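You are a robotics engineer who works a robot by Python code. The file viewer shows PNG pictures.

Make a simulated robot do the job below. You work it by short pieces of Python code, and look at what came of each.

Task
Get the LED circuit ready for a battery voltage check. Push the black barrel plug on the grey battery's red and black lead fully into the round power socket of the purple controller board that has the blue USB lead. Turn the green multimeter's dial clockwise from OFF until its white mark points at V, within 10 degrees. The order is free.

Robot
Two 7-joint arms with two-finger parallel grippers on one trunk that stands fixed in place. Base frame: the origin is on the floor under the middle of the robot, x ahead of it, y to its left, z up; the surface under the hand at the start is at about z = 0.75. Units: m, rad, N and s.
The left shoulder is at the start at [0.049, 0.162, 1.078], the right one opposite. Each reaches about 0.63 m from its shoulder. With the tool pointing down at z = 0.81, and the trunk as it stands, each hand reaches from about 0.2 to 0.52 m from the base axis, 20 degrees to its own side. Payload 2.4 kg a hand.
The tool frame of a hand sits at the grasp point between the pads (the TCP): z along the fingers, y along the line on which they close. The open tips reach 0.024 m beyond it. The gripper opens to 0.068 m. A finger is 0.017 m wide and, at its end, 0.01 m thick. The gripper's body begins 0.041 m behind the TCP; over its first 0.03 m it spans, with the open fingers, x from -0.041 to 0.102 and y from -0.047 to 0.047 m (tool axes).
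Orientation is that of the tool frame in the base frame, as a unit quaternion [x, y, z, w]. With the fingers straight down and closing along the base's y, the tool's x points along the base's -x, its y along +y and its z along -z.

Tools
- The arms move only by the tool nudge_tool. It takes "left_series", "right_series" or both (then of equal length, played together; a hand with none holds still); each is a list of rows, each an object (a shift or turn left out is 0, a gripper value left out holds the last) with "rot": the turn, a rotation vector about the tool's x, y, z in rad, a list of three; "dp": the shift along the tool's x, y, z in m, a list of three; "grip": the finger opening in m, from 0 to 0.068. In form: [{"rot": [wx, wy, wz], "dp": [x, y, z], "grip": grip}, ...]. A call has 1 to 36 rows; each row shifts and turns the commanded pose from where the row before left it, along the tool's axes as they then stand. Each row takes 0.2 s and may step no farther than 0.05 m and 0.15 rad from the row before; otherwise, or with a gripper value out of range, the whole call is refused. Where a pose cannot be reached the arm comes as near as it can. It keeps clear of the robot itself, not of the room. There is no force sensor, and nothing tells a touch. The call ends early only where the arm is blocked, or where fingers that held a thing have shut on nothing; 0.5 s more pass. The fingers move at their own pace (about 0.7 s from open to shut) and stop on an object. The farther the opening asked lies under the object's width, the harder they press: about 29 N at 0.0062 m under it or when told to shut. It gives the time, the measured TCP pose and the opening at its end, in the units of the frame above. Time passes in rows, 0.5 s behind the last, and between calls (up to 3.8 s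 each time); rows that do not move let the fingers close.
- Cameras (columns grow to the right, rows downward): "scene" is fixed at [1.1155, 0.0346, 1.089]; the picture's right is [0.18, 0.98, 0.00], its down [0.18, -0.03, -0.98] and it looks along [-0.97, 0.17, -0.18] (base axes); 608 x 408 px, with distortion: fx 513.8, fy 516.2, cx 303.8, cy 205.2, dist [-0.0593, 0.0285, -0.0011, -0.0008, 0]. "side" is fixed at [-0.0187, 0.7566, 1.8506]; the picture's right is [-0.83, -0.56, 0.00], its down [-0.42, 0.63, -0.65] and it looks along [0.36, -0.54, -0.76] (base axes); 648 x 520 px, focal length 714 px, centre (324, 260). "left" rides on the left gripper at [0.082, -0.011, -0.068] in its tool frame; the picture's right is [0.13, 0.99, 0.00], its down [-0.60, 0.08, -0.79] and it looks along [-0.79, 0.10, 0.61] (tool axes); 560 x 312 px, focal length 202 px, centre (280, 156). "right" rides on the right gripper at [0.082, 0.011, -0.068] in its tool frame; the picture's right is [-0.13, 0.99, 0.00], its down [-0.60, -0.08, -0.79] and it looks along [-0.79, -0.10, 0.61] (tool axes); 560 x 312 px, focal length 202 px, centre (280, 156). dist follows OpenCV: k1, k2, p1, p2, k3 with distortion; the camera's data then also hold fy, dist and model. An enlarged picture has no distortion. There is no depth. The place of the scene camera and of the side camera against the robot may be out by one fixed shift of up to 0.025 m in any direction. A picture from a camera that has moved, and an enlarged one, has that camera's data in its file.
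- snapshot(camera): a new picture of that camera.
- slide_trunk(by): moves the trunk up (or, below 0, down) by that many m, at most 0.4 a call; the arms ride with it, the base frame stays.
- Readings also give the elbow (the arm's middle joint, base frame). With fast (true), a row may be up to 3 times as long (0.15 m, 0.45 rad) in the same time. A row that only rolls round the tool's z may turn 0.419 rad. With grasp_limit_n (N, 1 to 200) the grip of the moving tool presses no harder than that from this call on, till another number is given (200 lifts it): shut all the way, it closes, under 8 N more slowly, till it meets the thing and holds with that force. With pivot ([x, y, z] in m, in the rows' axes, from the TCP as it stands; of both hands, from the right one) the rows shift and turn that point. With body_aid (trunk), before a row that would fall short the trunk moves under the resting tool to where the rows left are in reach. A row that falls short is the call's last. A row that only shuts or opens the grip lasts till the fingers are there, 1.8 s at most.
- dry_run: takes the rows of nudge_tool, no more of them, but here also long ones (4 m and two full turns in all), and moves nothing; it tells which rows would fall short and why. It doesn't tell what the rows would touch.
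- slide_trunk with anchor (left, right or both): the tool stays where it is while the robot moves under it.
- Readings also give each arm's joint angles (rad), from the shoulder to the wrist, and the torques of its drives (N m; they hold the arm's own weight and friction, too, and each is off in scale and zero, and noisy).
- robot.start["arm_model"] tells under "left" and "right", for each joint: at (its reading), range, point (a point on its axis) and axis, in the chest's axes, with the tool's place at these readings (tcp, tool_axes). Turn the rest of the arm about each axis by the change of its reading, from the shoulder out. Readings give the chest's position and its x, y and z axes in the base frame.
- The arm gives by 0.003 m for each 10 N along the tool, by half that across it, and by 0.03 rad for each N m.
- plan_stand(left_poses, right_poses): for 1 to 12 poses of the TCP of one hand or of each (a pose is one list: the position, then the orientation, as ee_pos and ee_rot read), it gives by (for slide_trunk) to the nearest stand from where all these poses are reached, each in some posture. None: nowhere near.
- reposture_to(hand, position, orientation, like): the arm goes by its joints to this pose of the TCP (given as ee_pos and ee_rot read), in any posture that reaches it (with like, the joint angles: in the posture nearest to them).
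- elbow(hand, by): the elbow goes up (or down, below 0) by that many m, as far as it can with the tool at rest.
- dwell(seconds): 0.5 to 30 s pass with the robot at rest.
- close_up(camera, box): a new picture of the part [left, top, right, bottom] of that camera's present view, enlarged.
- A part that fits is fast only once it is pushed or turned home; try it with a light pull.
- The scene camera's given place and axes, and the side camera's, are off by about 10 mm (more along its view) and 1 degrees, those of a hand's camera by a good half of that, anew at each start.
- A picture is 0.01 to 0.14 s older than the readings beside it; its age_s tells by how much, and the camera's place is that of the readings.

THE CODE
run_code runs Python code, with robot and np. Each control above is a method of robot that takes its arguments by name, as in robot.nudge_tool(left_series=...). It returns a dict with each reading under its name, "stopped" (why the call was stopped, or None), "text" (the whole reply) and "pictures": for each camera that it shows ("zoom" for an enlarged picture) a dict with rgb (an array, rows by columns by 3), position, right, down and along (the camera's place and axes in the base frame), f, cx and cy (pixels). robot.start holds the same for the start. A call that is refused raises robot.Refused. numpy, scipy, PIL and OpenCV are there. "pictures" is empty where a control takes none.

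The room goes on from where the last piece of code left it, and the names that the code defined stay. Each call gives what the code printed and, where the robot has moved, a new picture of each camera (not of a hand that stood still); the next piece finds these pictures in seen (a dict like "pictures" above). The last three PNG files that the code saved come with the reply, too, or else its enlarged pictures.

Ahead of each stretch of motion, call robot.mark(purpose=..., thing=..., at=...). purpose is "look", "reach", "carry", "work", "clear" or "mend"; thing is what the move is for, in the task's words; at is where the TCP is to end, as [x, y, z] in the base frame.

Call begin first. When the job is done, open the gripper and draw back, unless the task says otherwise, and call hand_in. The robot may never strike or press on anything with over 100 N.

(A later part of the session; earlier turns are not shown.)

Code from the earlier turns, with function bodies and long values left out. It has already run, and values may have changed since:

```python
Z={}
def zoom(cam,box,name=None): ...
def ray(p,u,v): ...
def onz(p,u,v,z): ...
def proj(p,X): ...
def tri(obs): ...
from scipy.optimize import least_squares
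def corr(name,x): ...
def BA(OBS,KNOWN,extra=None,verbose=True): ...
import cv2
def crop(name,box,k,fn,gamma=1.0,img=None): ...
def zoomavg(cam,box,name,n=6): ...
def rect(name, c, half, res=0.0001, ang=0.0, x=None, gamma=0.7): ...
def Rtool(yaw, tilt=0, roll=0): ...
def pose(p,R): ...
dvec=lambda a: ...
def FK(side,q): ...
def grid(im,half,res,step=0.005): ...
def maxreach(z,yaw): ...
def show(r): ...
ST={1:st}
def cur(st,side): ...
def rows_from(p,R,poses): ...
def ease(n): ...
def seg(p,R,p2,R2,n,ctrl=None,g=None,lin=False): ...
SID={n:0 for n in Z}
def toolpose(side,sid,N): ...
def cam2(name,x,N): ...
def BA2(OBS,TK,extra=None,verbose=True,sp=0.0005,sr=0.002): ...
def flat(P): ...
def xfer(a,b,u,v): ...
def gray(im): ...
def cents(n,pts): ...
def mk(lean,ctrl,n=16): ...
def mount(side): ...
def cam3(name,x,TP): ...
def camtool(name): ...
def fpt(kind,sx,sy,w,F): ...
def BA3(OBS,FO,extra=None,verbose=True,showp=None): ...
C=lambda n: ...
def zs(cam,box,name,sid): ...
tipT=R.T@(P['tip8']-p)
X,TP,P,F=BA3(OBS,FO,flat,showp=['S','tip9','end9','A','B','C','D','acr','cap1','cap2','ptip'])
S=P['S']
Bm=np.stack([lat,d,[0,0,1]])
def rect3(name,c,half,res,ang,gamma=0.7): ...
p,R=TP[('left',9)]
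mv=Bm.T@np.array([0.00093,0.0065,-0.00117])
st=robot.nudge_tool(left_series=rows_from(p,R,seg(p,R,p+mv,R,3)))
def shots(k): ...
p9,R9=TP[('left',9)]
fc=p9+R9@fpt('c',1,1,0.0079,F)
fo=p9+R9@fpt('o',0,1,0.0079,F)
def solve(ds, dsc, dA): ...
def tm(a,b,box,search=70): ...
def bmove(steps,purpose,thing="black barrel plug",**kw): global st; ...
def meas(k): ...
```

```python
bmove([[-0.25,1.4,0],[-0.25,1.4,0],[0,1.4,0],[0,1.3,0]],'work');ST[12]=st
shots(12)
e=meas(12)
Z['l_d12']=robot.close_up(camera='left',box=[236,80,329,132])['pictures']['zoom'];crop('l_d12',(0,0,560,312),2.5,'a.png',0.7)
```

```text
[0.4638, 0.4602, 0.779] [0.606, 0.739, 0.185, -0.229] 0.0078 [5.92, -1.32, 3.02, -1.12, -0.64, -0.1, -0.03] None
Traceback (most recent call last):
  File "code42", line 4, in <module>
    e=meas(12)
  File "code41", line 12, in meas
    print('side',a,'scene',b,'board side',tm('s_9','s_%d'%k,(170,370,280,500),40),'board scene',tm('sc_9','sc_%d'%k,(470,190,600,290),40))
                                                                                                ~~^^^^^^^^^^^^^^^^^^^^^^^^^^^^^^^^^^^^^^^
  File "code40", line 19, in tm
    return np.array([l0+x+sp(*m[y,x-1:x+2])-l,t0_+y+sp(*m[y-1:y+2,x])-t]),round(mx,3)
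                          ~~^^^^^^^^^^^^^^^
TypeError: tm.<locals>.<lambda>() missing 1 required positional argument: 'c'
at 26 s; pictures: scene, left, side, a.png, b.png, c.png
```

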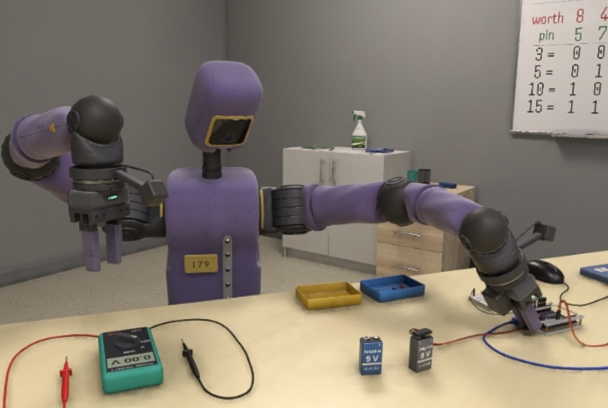

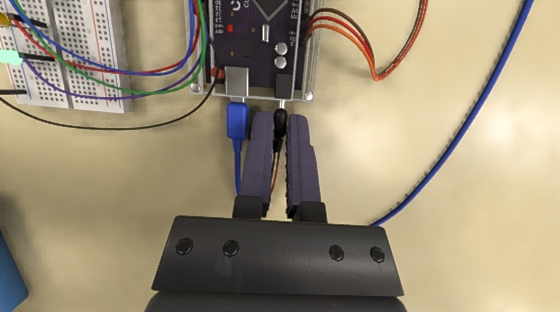

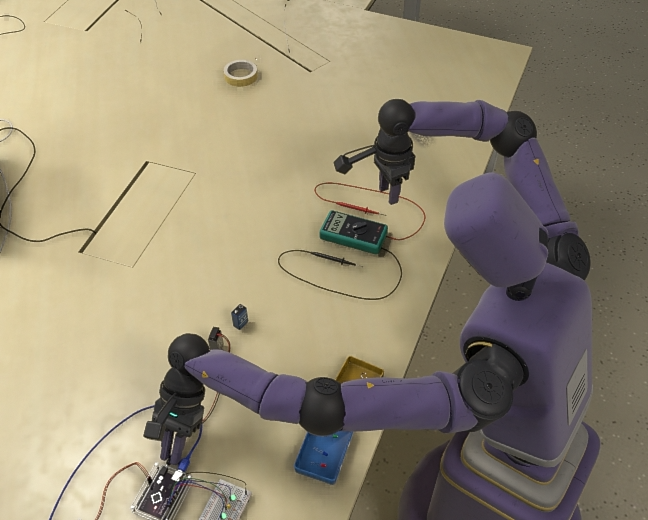

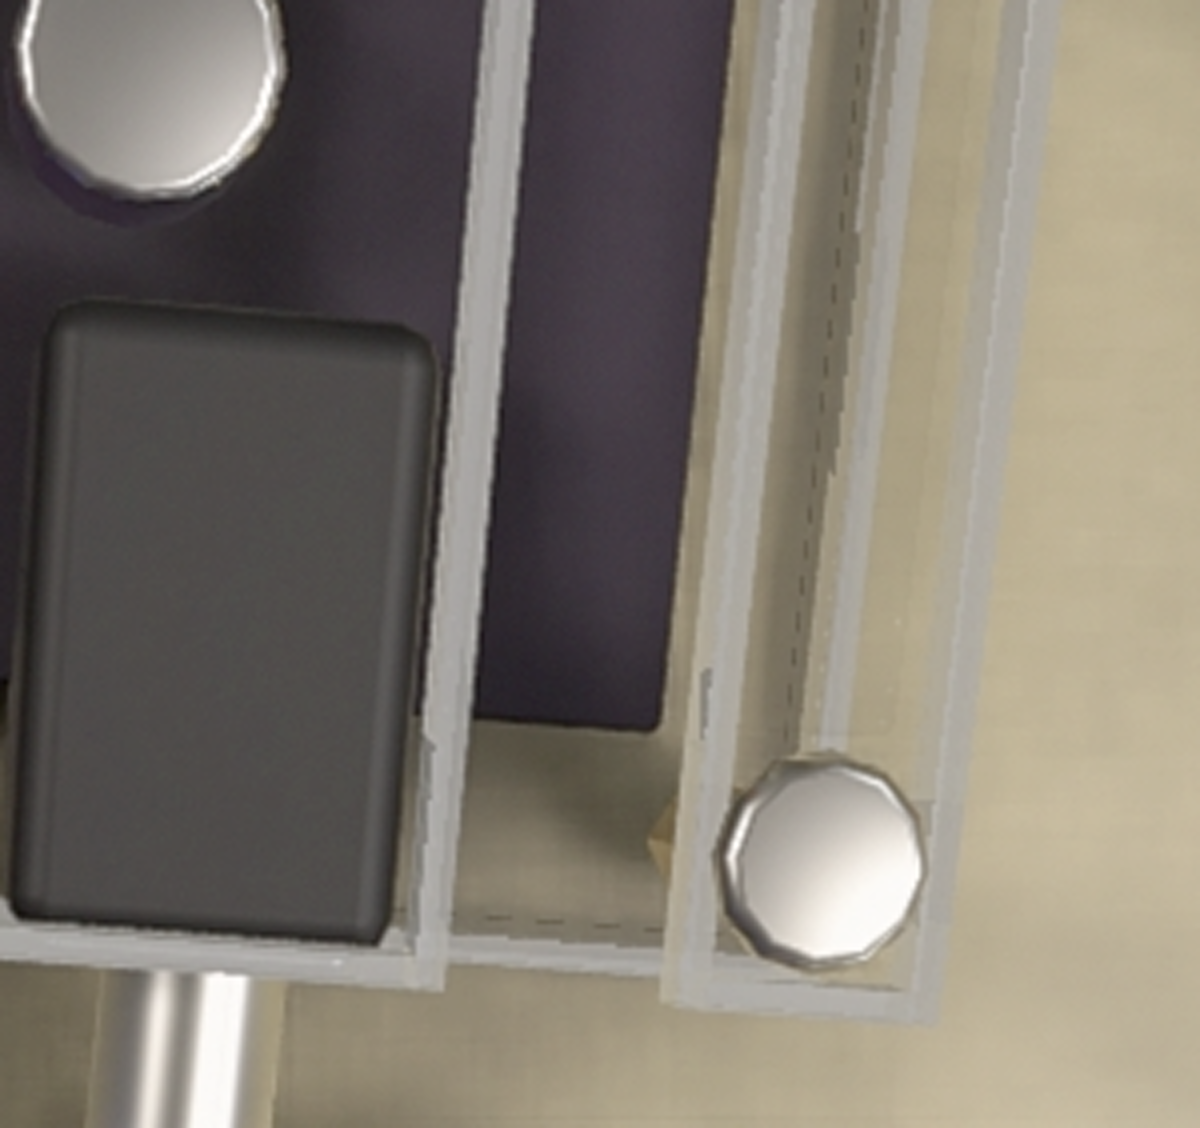

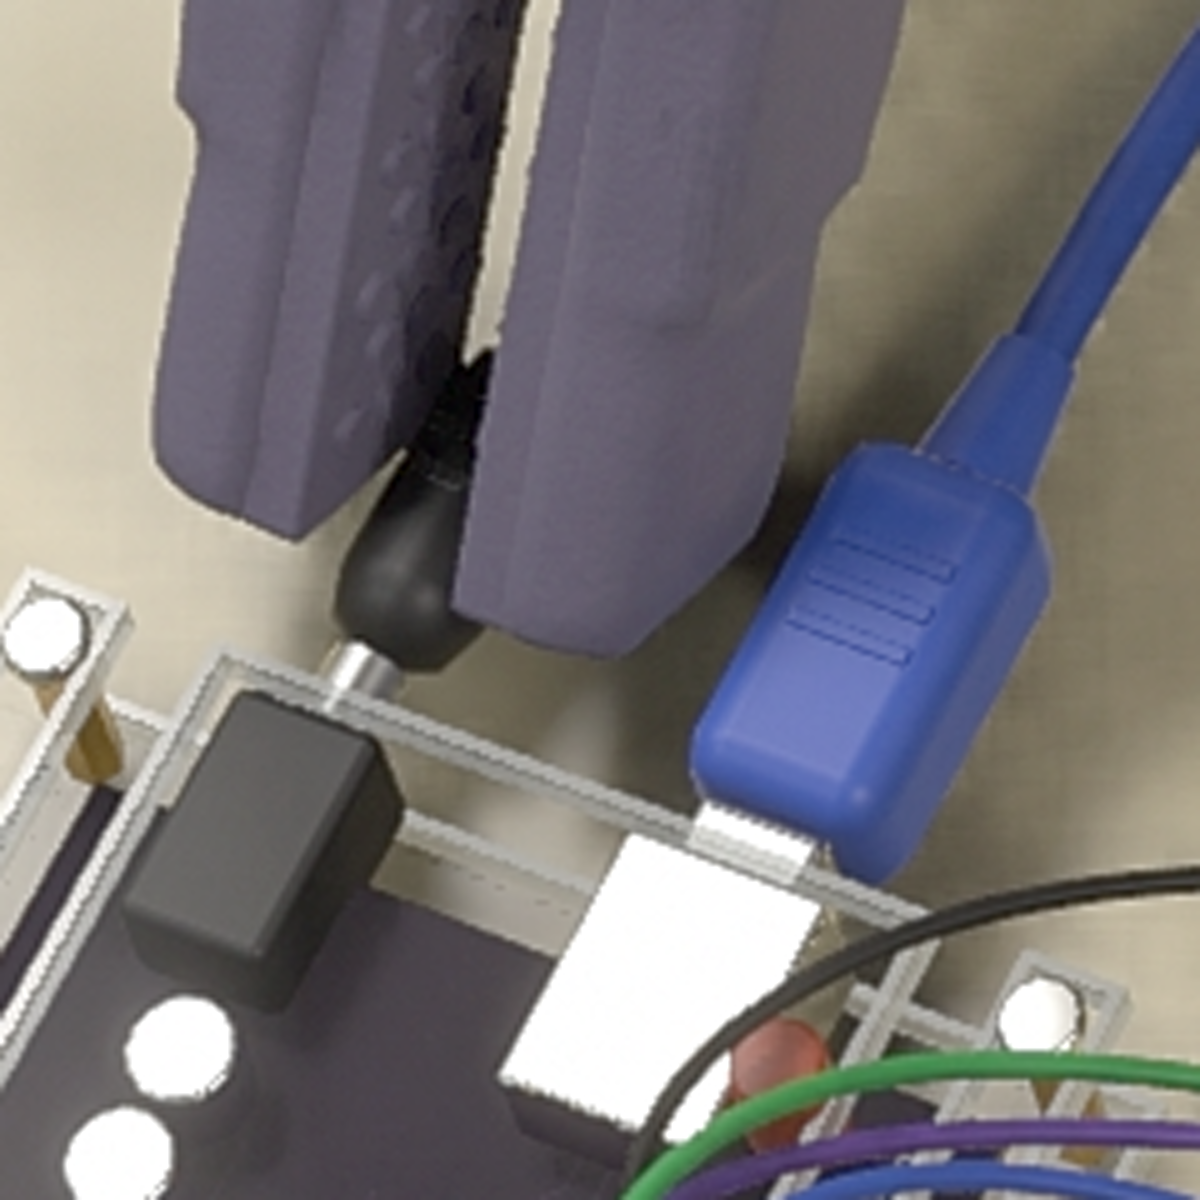

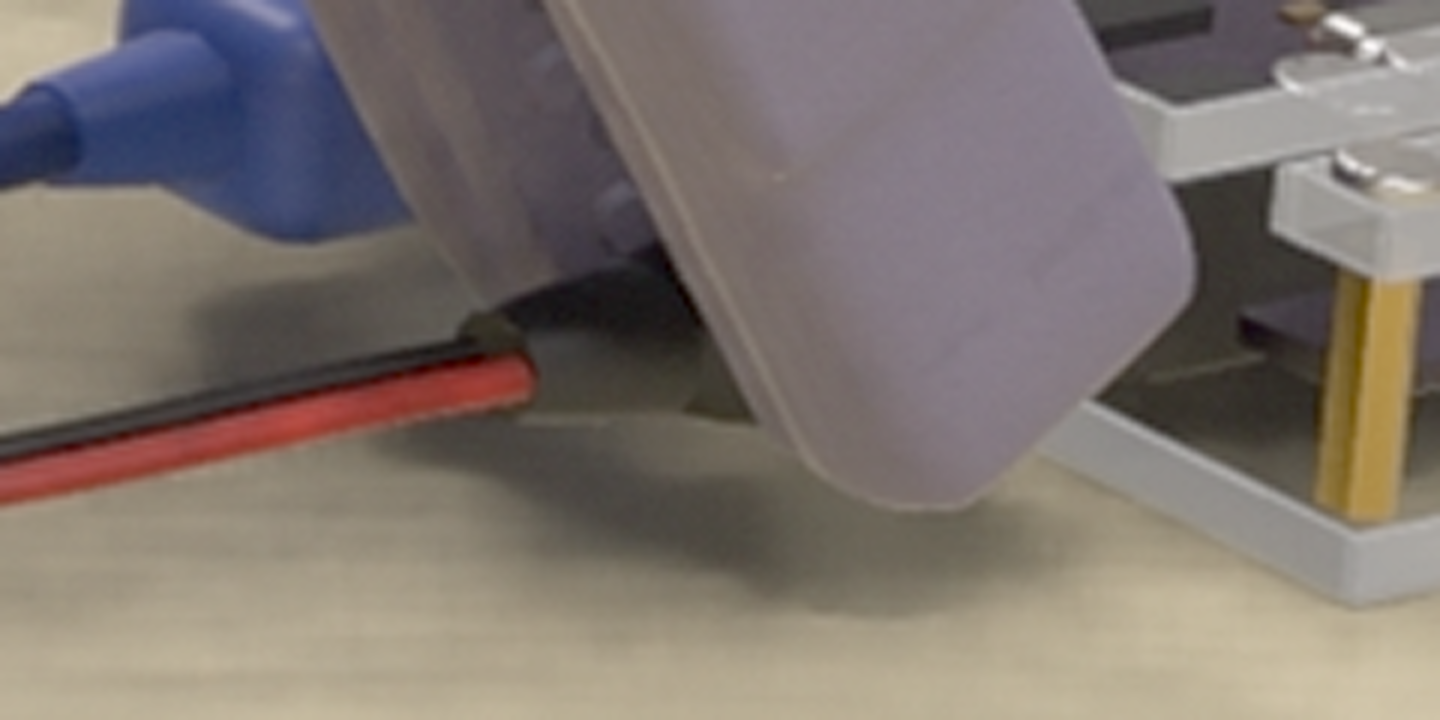

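```python
def shot_d(k):
    Z['l_d%d'%k]=robot.close_up(camera='left',box=[226,78,319,130])['pictures']['zoom'];SID['l_d%d'%k]=k
shot_d(12)
bmove([[0,-1.2,0],[0,-1.2,0],[0,-1.1,0]],'work');ST[13]=st
shots(13);shot_d(13)
crop(None,(0,0,560,624),2,'a.png',0.7,img=np.vstack([Z['l_d12']['rgb'],Z['l_d13']['rgb']]))
def meas(k):
    a=tm('s_9','s_%d'%k,(280,110,365,170),100);b=tm('sc_9','sc_%d'%k,(235,250,320,292),100)
    print('side',a,'scene',b)
    out={}
    for nm,u,v in (('A',230,218),('B',426,299),('C',79,471)):
        s_,q=tm('s_9','s_%d'%k,(u-13,v-13,u+13,v+13),45 if nm!='C' else 34)
        out[nm]=Bm@(onz(C('s_9'),u+s_[0],v+s_[1],0.7684)-onz(C('s_9'),u,v,0.7684))*1000;print(nm,out[nm],q)
    return solve(a[0],b[0],None),out
for k in (11,12,13): meas(k)
```

```text
[0.464, 0.4568, 0.7796] [0.607, 0.738, 0.186, -0.23] 0.0078 [6.39, -2.25, 3.53, -1.2, -0.49, -0.11, -0.06] None
side (array([-36.2338,  46.8823], dtype=float32), 0.99) scene (array([51.8347, -0.3701], dtype=float32), 0.852)
A [0.9224 0.4113 0.    ] 0.984
B [ 0.8778 -0.2473  0.    ] 0.973
C [-0.0004  0.3955  0.    ] 0.971
moved [ 2.4455 14.8398 -1.1079] tip rel. socket [1.5193 6.0838 0.0607] res [ 0.55 -0.14  0.51  0.02]
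side (array([-42.4185,  66.4902], dtype=float32), 0.982) scene (array([63.1329, -6.0933], dtype=float32), 0.828)
A [0.1704 5.7011 0.    ] 0.963
B [0.1731 4.0542 0.    ] 0.982
C [-1.8694  5.6579  0.    ] 0.976
moved [ 0.981  20.2205 -1.0028] tip rel. socket [ 0.0547 11.4645  0.1658] res [ 1.06 -0.27  0.99  0.04]
side (array([-39.3485,  58.5627], dtype=float32), 0.984) scene (array([59.766 , -1.0842], dtype=float32), 0.848)
A [0.144  5.8245 0.    ] 0.984
B [0.1702 4.1685 0.    ] 0.988
C [-1.9086  5.8115  0.    ] 0.974
moved [ 1.8521 17.9469 -1.6324] tip rel. socket [ 0.9259  9.1909 -0.4638] res [-0.06  0.02 -0.06 -0.  ]
at 27 s; pictures: scene, side, b.png, c.png, a.png
```

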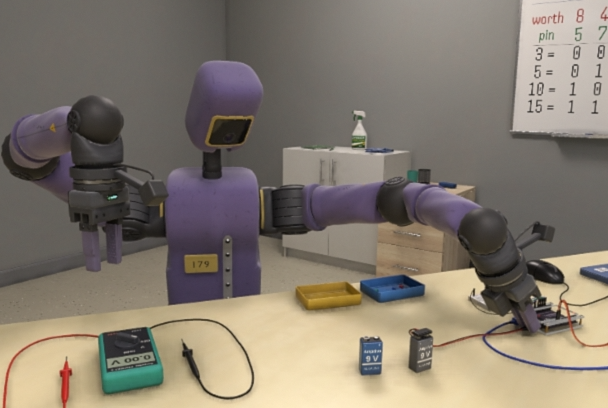

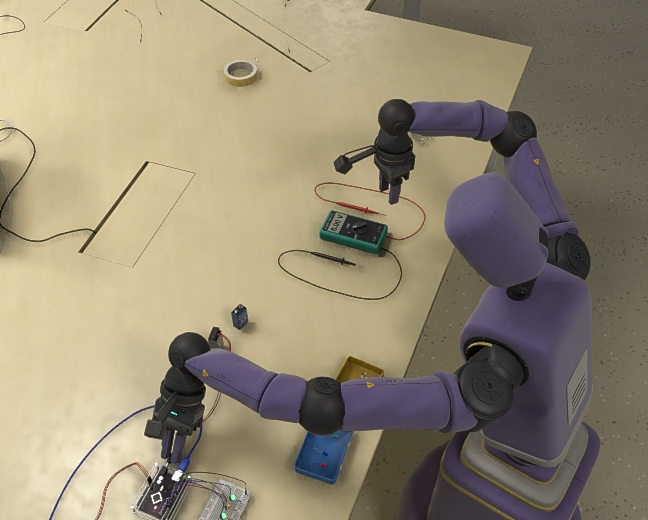

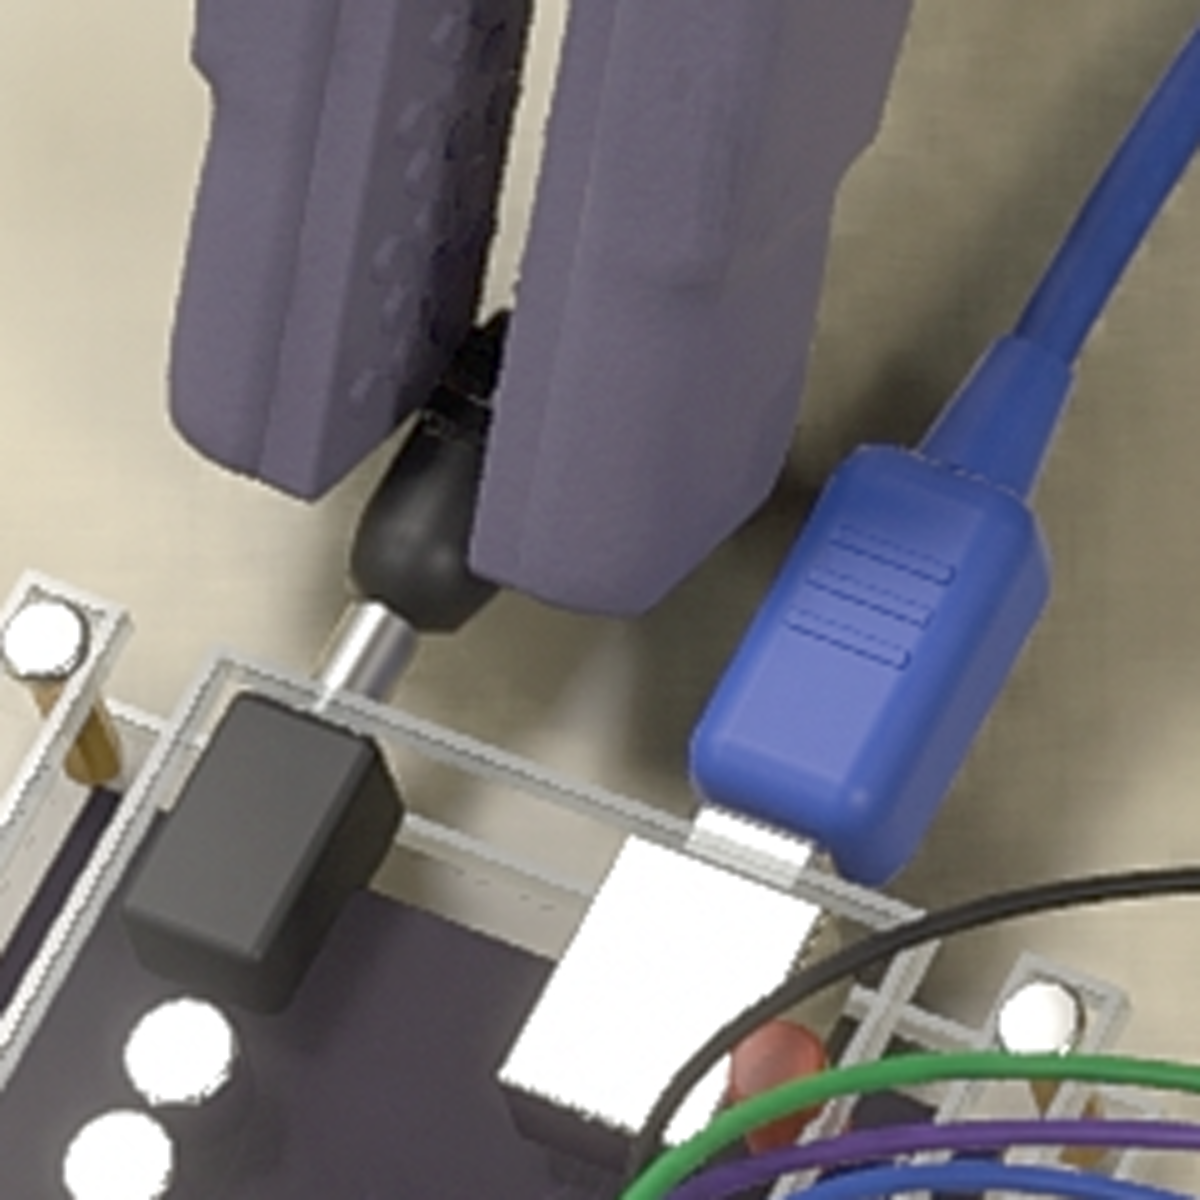

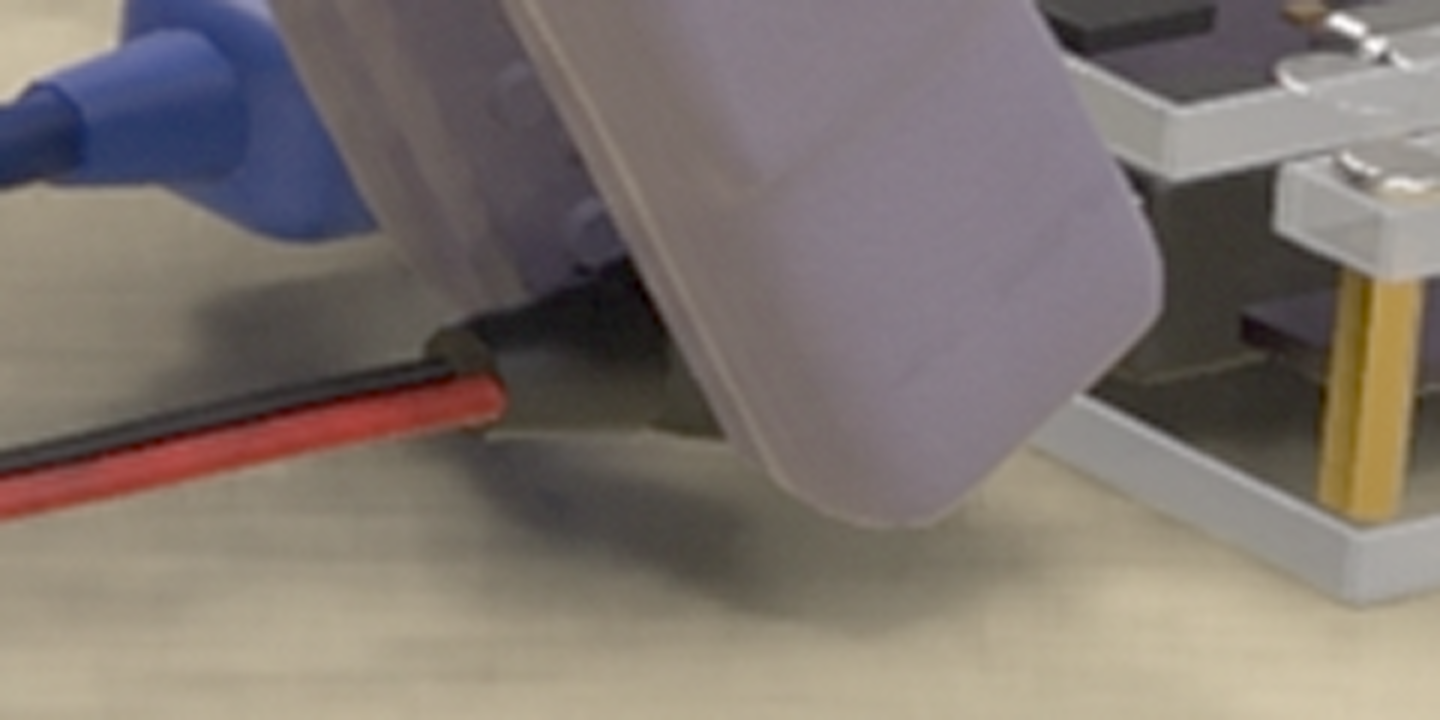

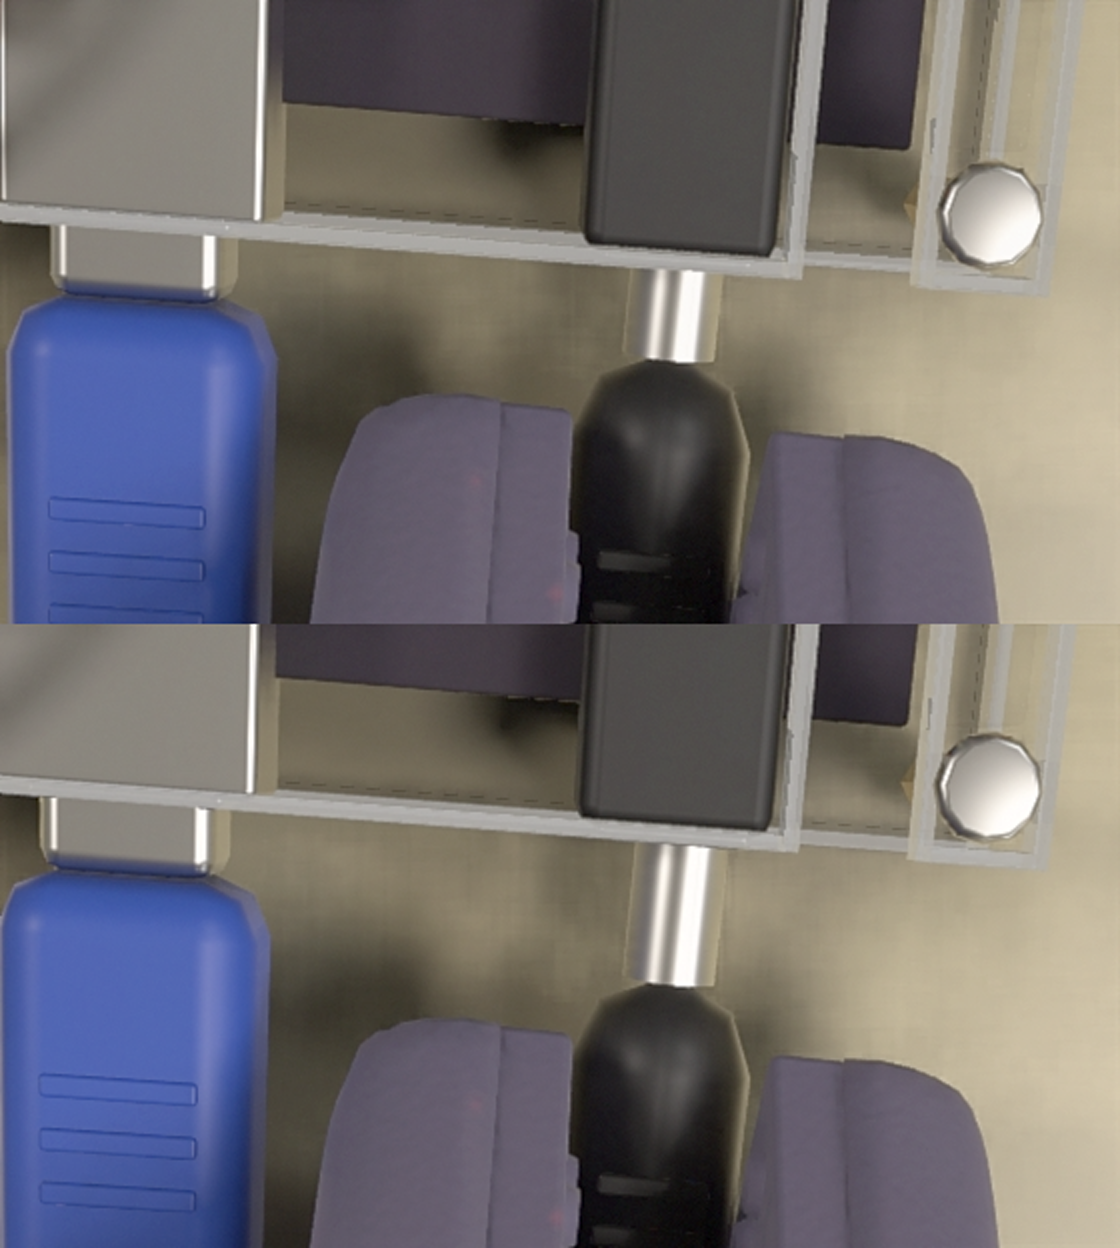

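```python
print(robot.plan_stand(right_poses=[pose([0.405,0.46,0.785],Rtool(64,80))])['text'])
def jac(st,pt):
    t,R,pts=FK('left',st['left_joint angles']);cR=np.array(st['chest axes']).T;q=np.array(st['left_joint angles']);J=[]
    for i in range(7):
        q2=q.copy();q2[i]+=1e-5;t2,R2,_=FK('left',q2);J.append(Bm@cR@(t2+R2@pt-t-R@pt)/1e-5)
    return np.array(J)
print(jac(st,tipT))
p,_=cur(st,'left')
steps=[[-0.2,0.9,0],[-0.2,0.9,-0.3],[0,0,-0.7],[0,0,-0.7]];yw=[0.7,0.7,0,0]
robot.mark(purpose='work',thing="black barrel plug",at=(p+Bm.T@np.sum(steps,0)/1000).tolist())
st=robot.nudge_tool(left_series=[{'dp':(R9.T@Bm.T@np.array(s)/1000).tolist(),'rot':(R9.T@[0,0,np.radians(y)]).tolist()} for s,y in zip(steps,yw)],pivot=tipT.tolist());ST[14]=st
print(st['left_ee_pos'],st['left_ee_rot'],st['left_grip_width'],st['left_joint torques'],st['stopped'])
shots(14);shot_d(14)
crop(None,(0,0,560,624),2,'a.png',0.7,img=np.vstack([Z['l_d13']['rgb'],Z['l_d14']['rgb']]))
meas(14)
```

```text
by: None
[[ 0.1099 -0.0228  0.3637]
 [-0.24    0.3608 -0.1091]
 [ 0.123  -0.1789  0.0692]
 [ 0.0598 -0.2088 -0.0738]
 [-0.028  -0.1558 -0.1256]
 [ 0.1997 -0.0227 -0.0176]
 [-0.0156 -0.0002 -0.0002]]
[0.4639, 0.4577, 0.7776] [0.598, 0.746, 0.181, -0.231] 0.0078 [6.03, -1.42, 3.25, -0.9, -0.57, -0.11, -0.02] None
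side (array([-38.1644,  61.3084], dtype=float32), 0.971) scene (array([68.3777, 16.8919], dtype=float32), 0.813)
A [0.1438 5.8241 0.    ] 0.984
B [0.1709 4.166  0.    ] 0.988
C [-1.9081  5.8097  0.    ] 0.973
moved [ 3.7194 17.9498 -5.643 ] tip rel. socket [ 2.7932  9.1939 -4.4744] res [-4.82  1.23 -4.44 -0.18]
at 28 s; pictures: scene, side, b.png, c.png, a.png
```

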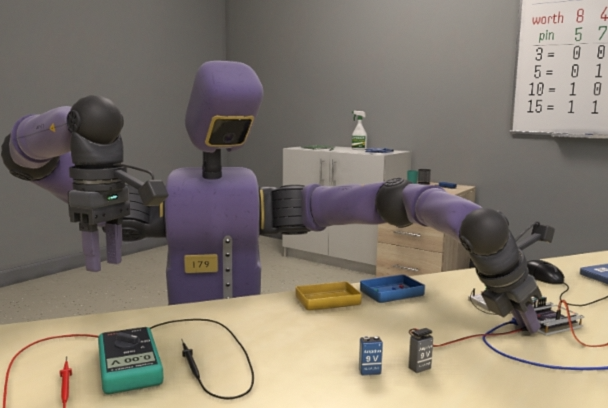

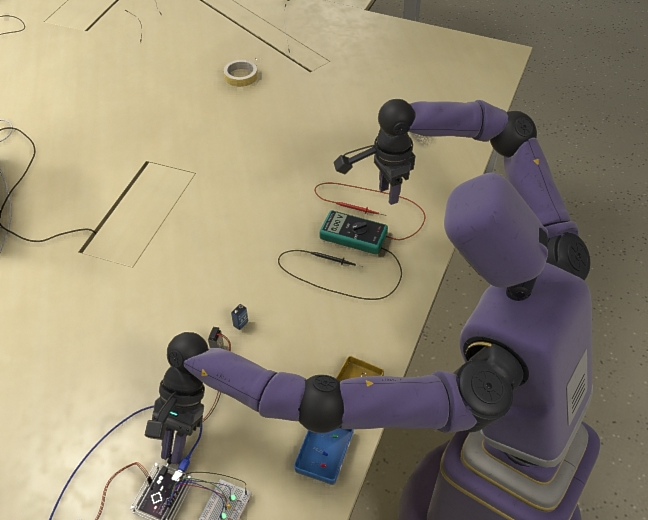

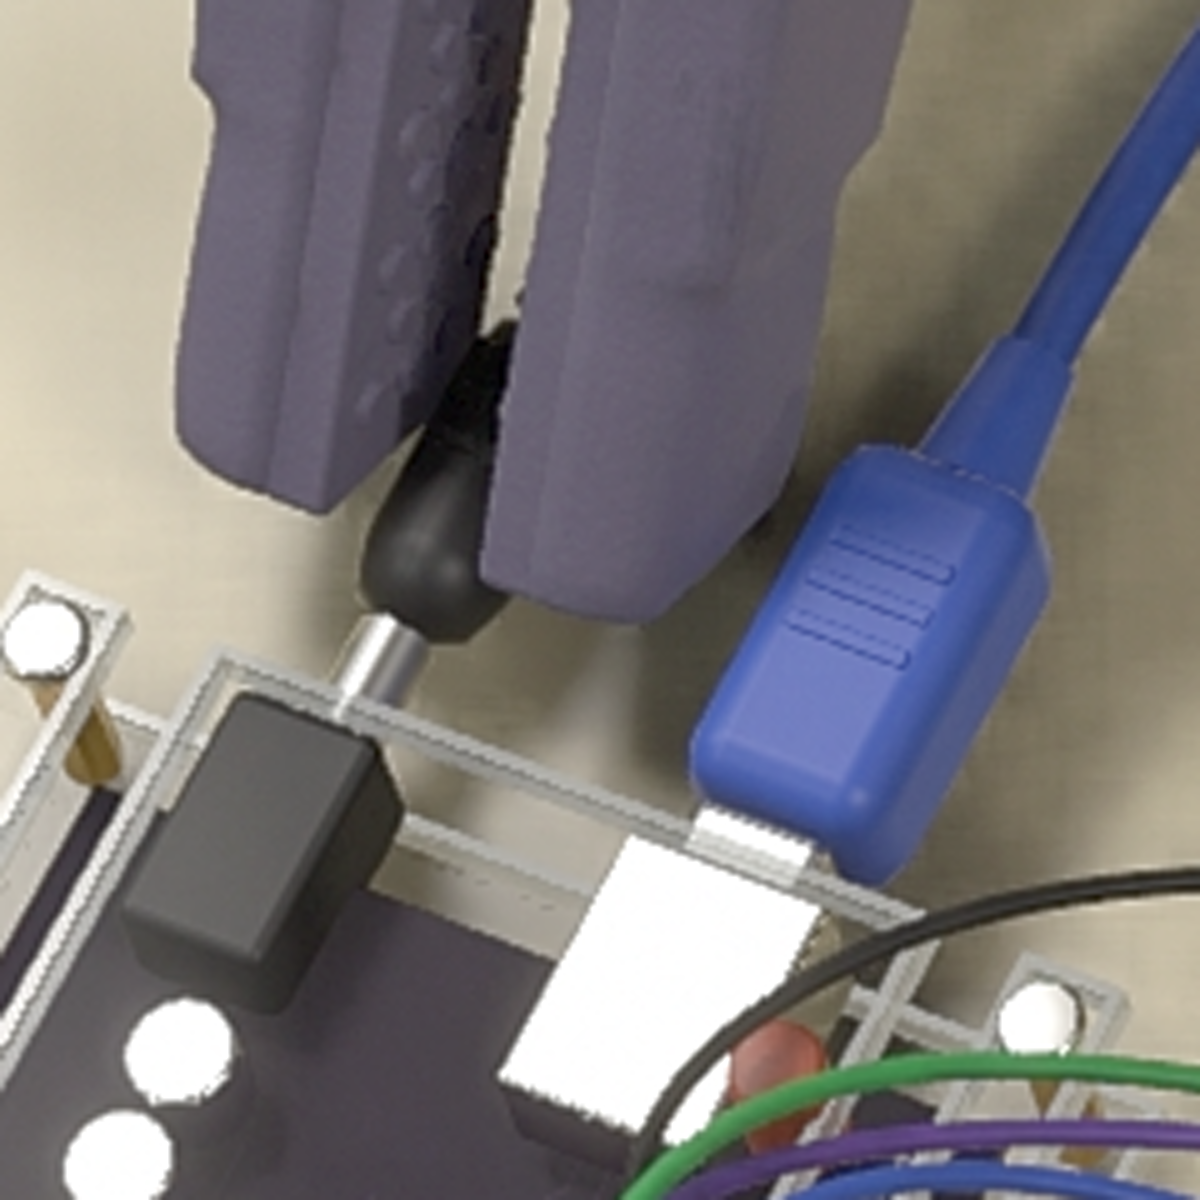

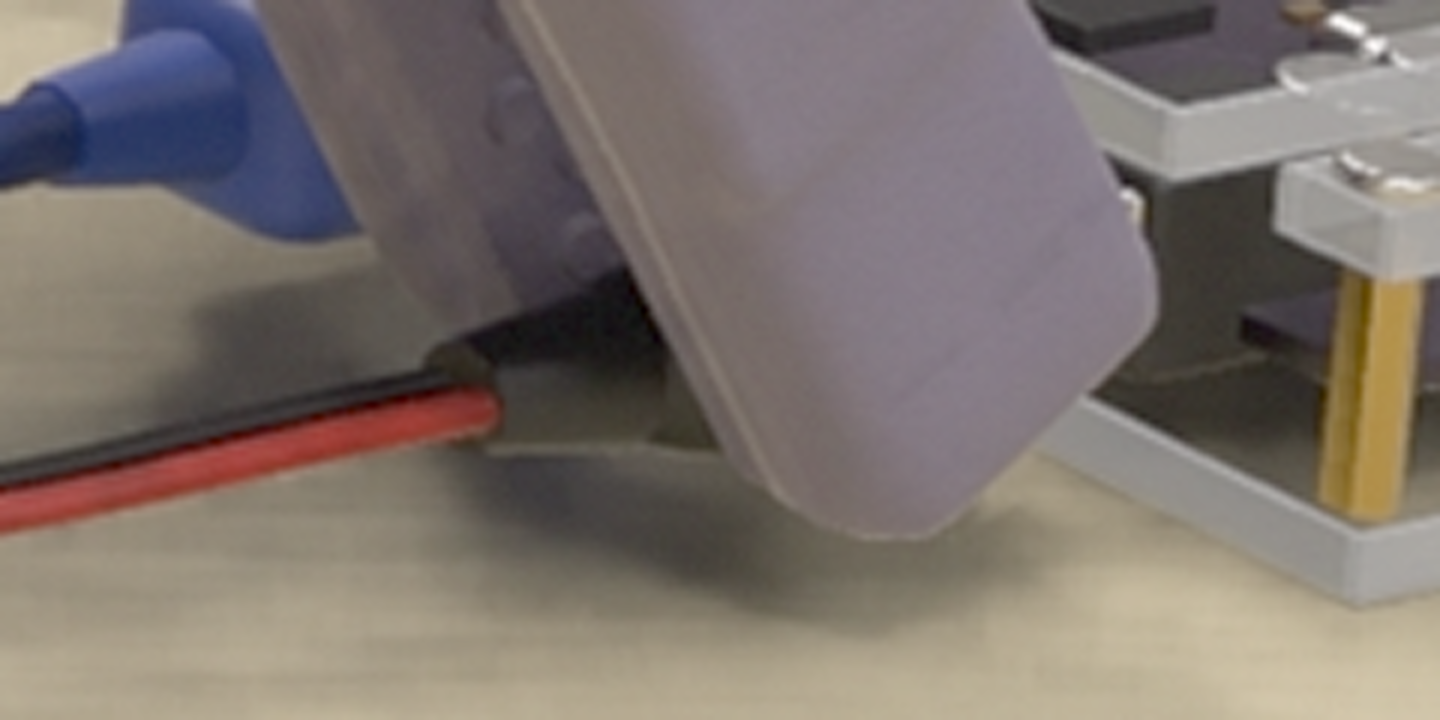

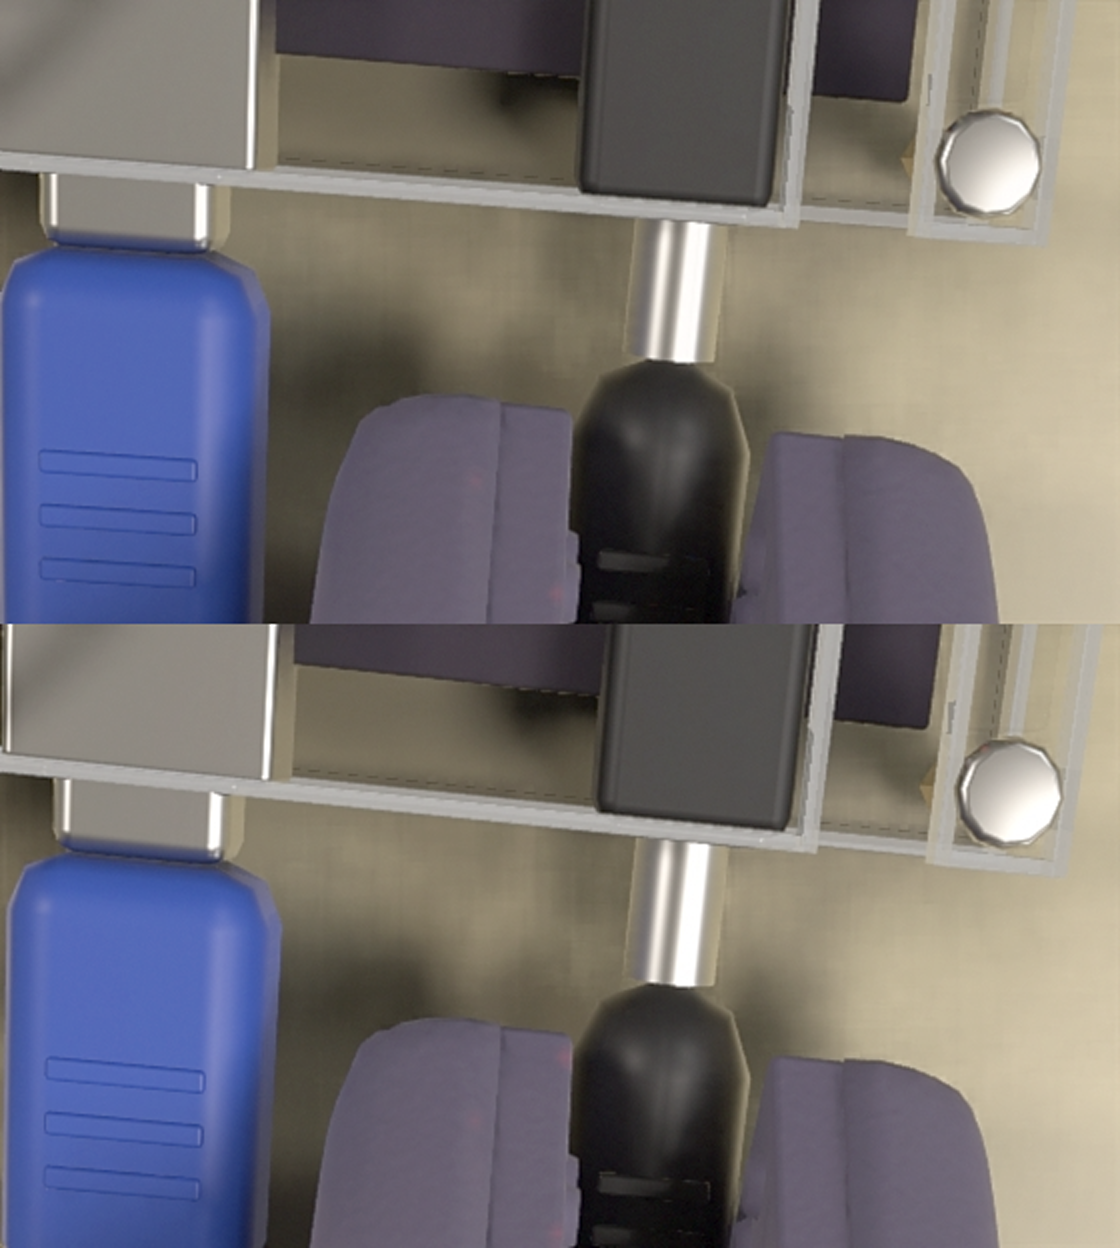

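```python
man={10:(651,529),11:(853,535),12:(928,512),13:(893,527),14:(890,541)}
for k,(u,v) in man.items():
    a=tm('s_9','s_%d'%k,(280,110,365,170),100)
    print(k,tm('sc_10','sc_%d'%k,(228,252,256,275),70),ST[k]['left_ee_pos'],Bm@(np.array(ST[k]['left_ee_pos'])-ST[9]['left_ee_pos'])*1000);solve(a[0],np.array([u-530,v-520])/6,None)
    t,R,_=FK('left',ST[k]['left_joint angles']);t9,R_9,_=FK('left',ST[9]['left_joint angles']);print('   fk',Bm@np.array(ST[9]['chest axes']).T@(t+R@tipT-t9-R_9@tipT)*1000, 'cam',Bm@(camtool('l_a%d'%k)[0]-camtool('l_a9')[0])*1000)
```

```text
10 (array([-0.0083,  0.0403], dtype=float32), 1.0) [0.4649, 0.4465, 0.7809] [-0.6762  6.1614 -1.3   ]
moved [ 0.5088  6.1887 -1.1226] tip rel. socket [-0.4175 -2.5672  0.046 ] res [-0.11  0.03 -0.1  -0.01]
   fk [ 0.7822  5.2928 -1.838 ] cam [ 0.5577  7.0179 -0.296 ]
11 (array([33.67  , -1.4102], dtype=float32), 0.9) [0.466, 0.4549, 0.7801] [ 2.0887 14.1692 -2.1   ]
moved [ 2.8819 14.8166 -1.6808] tip rel. socket [ 1.9557  6.0606 -0.5122] res [-0.47  0.12 -0.43 -0.02]
   fk [ 2.6862 13.9122 -1.8401] cam [ 1.9783 13.6929 -2.3099]
12 (array([47.4234, -4.9155], dtype=float32), 0.895) [0.4638, 0.4602, 0.779] [ 0.9981 19.8031 -3.2   ]
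moved [ 1.6951 20.1705 -1.9635] tip rel. socket [ 0.7688 11.4145 -0.7949] res [-0.57  0.15 -0.53 -0.02]
   fk [ 2.23   19.3272 -1.9962] cam [ 1.0898 20.2004 -1.616 ]
13 (array([42.6773, -1.961 ], dtype=float32), 0.908) [0.464, 0.4568, 0.7796] [ 0.5111 16.4322 -2.6   ]
moved [ 2.1204 17.8543 -2.1082] tip rel. socket [ 1.1942  9.0983 -0.9396] res [-0.46  0.12 -0.43 -0.02]
   fk [ 2.8137 16.2547 -2.3386] cam [ 1.2275 17.6194 -1.4863]
14 (array([40.2547,  0.8015], dtype=float32), 0.935) [0.4639, 0.4577, 0.7776] [ 0.5939 17.334  -4.6   ]
moved [ 1.7655 18.141  -2.9348] tip rel. socket [ 0.8393  9.385  -1.7662] res [-0.52  0.13 -0.48 -0.02]
   fk [ 1.2462 17.1211 -2.9302] cam [ 2.3356 18.2949 -2.9   ]
at 28 s; pictures: none, as the robot has not moved
```

```python
bmove([[0,0.7,-0.5],[0,0.7,-0.4],[-0.05,0.7,-0.3]],'work');ST[15]=st
shots(15);shot_d(15)
crop(None,(0,0,560,624),2,'a.png',0.7,img=np.vstack([Z['l_d14']['rgb'],Z['l_d15']['rgb']]))
def meas(k):
    a=tm('s_9','s_%d'%k,(280,110,365,170),130);b=tm('sc_13','sc_%d'%k,(330,250,385,295),40);e=tm('sc_13','sc_%d'%k,(270,250,298,274),40)
    print('side',a,'scene',b,'end',e)
    out={}
    for nm,u,v in (('A',230,218),('B',426,299)):
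        s_,q=tm('s_9','s_%d'%k,(u-13,v-13,u+13,v+13),65)
        out[nm]=Bm@(onz(C('s_9'),u+s_[0],v+s_[1],0.7684)-onz(C('s_9'),u,v,0.7684))*1000;print(nm,out[nm],q)
    t=solve(a[0],b[0]+[60.3,0.3],None);print('in socket',t-(0.77*out['A']+0.23*out['B']))
meas(14);meas(15)
```

```text
[0.4641, 0.4592, 0.7756] [0.598, 0.746, 0.181, -0.231] 0.0078 [6.21, -1.72, 3.17, -0.99, -0.56, -0.09, -0.03] None
side (array([-38.1644,  61.3084], dtype=float32), 0.971) scene (array([0.7682, 0.4576], dtype=float32), 0.975) end (array([-0.6006,  2.1246], dtype=float32), 0.973)
A [0.1438 5.8241 0.    ] 0.984
B [0.1709 4.166  0.    ] 0.988
moved [ 1.613  18.4281 -2.2964] tip rel. socket [ 0.6868  9.6721 -1.1278] res [-0.98  0.25 -0.9  -0.04]
in socket [ 0.5368  4.2294 -1.1278]
side (array([-41.5538,  70.4119], dtype=float32), 0.932) scene (array([9.6105, 4.9075], dtype=float32), 0.839) end (array([ 5.7424, 10.0658], dtype=float32), 0.906)
A [0.1417 5.8216 0.    ] 0.983
B [0.1746 4.1692 0.    ] 0.988
moved [ 1.961  20.7608 -3.6939] tip rel. socket [ 1.0348 12.0048 -2.5253] res [-2.35  0.6  -2.18 -0.09]
in socket [ 0.8856  6.5633 -2.5253]
at 29 s; pictures: scene, side, b.png, c.png, a.png
```

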